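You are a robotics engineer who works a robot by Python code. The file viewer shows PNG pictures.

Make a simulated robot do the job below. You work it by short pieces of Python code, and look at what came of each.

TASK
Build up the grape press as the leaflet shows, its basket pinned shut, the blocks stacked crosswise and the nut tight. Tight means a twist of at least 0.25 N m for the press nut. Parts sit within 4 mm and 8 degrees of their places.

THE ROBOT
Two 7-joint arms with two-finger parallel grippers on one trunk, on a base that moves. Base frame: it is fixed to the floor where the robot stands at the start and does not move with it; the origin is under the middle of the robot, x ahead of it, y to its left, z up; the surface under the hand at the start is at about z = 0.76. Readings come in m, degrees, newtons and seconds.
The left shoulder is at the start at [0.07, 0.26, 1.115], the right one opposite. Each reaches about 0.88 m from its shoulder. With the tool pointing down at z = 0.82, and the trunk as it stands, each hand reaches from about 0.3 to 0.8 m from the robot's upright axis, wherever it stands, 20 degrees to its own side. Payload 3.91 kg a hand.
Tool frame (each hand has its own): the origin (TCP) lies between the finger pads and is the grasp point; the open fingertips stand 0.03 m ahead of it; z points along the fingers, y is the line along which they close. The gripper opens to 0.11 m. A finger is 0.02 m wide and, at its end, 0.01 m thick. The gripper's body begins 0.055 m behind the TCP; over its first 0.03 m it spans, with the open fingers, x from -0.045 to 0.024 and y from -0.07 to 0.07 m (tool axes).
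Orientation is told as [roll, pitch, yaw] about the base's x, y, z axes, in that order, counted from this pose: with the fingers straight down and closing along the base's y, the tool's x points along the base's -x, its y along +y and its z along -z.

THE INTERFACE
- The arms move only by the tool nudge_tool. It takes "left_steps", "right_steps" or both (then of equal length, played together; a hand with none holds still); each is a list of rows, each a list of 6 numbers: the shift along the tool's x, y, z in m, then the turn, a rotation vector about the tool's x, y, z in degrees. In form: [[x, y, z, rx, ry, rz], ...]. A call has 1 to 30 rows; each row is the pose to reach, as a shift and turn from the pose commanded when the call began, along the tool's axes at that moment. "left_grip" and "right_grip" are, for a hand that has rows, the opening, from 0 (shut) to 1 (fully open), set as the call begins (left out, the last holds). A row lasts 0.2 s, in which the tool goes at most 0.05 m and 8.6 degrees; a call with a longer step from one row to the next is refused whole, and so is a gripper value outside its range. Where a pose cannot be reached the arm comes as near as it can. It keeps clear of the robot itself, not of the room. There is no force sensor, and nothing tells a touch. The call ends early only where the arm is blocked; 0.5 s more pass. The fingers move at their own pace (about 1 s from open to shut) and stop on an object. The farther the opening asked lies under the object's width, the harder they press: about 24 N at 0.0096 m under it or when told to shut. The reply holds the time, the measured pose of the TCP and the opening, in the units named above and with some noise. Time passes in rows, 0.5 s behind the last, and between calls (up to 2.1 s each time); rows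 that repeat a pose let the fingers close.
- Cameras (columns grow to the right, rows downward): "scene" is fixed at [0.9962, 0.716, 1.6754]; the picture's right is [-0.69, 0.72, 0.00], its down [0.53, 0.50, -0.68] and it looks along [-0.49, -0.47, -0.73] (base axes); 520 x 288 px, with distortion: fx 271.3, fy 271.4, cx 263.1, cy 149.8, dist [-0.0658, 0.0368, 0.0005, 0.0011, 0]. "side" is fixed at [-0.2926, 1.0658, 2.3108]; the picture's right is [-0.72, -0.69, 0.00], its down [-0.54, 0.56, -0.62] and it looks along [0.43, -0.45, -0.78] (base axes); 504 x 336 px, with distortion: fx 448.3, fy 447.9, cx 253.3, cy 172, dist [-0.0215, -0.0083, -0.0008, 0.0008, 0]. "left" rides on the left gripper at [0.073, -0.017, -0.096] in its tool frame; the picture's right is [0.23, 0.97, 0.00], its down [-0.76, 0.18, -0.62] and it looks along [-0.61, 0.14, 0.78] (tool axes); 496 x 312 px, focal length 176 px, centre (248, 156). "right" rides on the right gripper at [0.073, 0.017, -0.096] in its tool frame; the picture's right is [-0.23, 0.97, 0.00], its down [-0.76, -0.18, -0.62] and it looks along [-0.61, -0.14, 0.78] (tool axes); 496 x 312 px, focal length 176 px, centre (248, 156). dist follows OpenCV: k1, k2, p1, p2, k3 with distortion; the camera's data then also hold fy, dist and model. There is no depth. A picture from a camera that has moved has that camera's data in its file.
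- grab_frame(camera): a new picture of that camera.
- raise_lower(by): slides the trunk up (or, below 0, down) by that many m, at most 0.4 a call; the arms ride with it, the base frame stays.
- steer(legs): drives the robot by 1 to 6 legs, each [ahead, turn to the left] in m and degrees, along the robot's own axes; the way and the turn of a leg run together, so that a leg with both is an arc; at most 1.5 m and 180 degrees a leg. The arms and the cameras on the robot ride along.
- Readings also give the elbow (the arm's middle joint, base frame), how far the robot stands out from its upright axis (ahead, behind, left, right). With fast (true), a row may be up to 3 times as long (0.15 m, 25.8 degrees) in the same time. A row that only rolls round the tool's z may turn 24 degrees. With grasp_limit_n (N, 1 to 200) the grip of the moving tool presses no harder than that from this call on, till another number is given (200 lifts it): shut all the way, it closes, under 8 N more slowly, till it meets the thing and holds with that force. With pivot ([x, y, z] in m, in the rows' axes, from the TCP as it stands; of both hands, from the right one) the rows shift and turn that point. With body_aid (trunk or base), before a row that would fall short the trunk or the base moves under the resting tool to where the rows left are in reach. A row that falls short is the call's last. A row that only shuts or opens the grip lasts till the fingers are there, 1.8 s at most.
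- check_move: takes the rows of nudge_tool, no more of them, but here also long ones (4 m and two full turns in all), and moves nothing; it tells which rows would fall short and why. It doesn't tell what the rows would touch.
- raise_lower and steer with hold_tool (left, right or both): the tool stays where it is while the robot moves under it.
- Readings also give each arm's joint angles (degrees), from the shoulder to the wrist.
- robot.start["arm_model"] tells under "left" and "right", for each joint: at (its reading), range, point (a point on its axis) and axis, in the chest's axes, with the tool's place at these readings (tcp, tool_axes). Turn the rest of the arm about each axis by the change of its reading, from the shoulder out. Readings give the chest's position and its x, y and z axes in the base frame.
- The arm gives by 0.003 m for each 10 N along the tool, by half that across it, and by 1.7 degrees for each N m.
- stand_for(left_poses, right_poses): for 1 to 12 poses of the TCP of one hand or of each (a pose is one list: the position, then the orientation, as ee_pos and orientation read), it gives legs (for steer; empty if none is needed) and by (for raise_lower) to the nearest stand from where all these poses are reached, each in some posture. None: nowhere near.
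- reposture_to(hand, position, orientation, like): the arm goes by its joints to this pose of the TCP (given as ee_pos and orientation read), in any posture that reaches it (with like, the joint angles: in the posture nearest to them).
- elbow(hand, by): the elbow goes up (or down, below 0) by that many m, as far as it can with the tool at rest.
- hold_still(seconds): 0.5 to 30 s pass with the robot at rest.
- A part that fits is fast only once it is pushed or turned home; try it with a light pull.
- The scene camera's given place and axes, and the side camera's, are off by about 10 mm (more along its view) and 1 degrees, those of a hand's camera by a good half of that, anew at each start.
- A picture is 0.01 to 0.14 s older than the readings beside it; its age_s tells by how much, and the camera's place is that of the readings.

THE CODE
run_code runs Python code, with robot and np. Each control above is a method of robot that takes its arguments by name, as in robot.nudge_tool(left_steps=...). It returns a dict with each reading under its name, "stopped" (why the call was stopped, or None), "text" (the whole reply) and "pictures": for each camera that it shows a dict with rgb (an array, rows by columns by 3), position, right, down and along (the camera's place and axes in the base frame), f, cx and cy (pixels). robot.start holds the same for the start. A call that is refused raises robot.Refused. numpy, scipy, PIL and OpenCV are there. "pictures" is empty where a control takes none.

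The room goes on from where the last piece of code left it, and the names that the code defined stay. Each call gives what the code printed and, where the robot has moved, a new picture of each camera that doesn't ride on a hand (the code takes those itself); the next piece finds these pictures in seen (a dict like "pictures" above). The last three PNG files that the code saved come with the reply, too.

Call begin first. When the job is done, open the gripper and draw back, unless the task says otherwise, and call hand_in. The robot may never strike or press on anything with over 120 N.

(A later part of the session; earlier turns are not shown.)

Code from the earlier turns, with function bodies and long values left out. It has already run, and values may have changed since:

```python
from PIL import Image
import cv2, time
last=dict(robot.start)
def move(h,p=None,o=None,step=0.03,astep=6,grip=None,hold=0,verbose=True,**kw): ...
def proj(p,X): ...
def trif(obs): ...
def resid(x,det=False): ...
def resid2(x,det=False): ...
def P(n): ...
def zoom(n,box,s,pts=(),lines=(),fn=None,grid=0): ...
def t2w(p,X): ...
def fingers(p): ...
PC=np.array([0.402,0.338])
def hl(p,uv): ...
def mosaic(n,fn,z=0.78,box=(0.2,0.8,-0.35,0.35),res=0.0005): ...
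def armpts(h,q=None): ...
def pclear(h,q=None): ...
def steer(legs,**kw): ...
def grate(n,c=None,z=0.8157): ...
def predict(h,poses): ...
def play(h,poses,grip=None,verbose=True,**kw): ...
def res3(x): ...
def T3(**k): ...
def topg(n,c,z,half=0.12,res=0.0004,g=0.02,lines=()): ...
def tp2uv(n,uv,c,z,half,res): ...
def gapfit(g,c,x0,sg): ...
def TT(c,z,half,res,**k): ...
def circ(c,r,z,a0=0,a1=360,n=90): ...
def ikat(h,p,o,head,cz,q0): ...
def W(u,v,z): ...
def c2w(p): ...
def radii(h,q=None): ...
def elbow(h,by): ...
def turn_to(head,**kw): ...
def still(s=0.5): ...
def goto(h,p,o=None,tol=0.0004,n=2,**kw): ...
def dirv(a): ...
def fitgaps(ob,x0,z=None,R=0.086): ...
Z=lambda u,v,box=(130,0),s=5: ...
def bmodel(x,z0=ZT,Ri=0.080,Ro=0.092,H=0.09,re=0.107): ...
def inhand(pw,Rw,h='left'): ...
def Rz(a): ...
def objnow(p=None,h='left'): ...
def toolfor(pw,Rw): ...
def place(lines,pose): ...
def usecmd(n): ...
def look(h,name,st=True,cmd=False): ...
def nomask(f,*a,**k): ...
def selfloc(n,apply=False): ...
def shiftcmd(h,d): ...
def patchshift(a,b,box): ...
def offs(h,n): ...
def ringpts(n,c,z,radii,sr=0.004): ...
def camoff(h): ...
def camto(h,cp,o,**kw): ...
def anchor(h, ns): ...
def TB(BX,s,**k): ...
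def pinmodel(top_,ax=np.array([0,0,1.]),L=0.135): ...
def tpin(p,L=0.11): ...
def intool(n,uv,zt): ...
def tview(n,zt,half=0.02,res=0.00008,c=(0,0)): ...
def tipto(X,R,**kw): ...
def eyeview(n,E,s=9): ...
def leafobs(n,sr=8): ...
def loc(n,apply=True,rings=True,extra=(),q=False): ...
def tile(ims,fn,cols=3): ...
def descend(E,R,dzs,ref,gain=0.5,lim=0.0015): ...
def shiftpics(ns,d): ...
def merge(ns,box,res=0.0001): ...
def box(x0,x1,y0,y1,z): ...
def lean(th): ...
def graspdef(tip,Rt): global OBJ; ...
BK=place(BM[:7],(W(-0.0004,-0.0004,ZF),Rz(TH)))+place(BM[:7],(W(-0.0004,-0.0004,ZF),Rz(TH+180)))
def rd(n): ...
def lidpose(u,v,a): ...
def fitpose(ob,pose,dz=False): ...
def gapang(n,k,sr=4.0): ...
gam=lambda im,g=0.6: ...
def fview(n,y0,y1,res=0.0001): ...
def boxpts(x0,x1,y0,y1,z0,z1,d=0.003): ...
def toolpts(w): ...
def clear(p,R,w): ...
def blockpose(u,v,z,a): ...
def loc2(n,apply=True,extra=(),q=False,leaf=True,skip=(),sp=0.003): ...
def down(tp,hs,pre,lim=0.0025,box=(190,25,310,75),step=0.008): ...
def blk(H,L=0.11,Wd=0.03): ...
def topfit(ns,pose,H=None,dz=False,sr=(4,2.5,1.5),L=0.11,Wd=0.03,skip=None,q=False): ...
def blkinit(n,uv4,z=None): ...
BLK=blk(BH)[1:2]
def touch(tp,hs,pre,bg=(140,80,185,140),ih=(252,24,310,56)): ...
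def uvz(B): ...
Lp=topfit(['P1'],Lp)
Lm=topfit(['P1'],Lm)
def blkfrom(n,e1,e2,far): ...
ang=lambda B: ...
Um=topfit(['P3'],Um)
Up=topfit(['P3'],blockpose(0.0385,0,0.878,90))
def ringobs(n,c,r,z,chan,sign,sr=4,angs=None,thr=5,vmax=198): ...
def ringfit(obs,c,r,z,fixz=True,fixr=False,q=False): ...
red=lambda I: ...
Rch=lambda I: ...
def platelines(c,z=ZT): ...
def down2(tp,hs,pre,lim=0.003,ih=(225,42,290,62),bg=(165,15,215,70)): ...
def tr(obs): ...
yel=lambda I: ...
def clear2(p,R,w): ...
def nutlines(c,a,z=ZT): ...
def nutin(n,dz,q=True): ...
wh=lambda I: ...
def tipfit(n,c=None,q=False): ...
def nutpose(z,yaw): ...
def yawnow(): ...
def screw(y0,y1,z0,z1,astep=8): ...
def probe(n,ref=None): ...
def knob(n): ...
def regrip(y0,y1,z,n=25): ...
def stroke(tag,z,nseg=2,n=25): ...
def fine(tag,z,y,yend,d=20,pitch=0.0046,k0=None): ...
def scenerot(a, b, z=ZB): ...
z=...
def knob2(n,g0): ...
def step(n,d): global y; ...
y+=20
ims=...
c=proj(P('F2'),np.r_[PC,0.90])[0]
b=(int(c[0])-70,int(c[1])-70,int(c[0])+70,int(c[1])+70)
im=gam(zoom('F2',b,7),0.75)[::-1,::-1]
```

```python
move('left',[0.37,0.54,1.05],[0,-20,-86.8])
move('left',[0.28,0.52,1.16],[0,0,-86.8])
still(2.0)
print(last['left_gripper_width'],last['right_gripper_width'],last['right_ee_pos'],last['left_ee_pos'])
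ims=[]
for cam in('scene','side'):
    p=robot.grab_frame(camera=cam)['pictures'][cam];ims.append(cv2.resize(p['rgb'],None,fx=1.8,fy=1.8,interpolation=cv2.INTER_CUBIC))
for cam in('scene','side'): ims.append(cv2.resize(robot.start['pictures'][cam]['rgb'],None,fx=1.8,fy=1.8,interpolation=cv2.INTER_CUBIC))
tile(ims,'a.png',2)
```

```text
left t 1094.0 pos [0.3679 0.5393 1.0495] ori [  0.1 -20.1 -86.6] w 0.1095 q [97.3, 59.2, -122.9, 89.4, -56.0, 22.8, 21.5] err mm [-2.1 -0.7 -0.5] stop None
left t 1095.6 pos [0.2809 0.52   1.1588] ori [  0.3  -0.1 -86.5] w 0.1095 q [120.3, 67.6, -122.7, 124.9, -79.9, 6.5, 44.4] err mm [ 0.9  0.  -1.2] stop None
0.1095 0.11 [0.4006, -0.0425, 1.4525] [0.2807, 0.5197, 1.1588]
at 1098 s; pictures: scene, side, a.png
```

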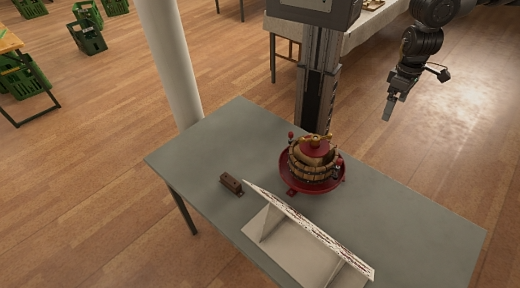

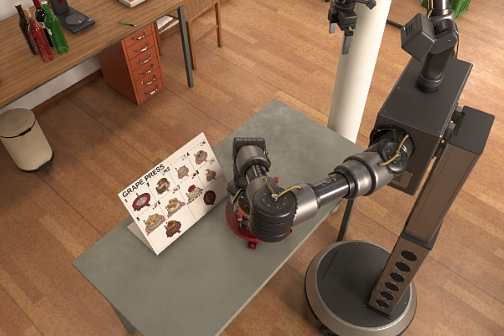

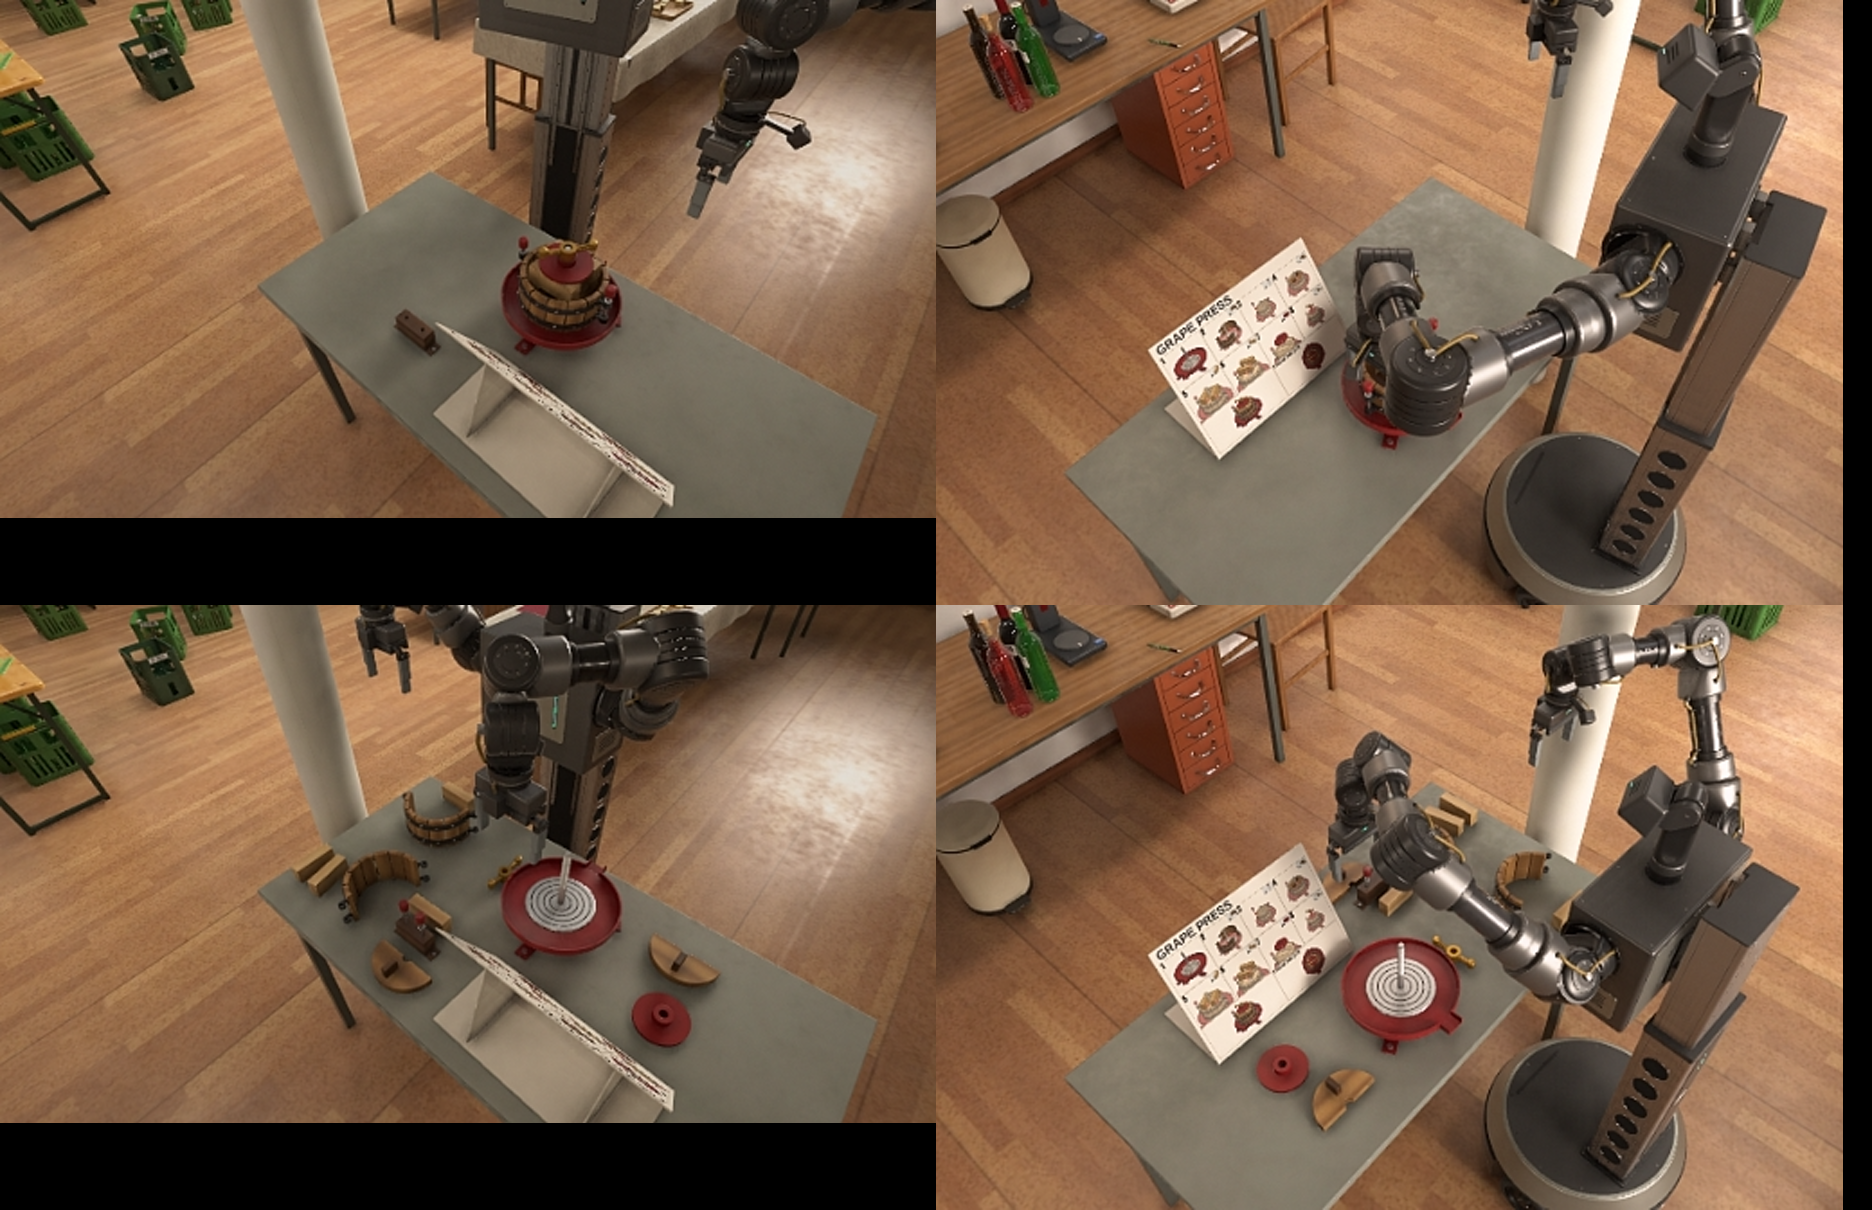

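Request:
hand_in()

```text
Handed in.
```

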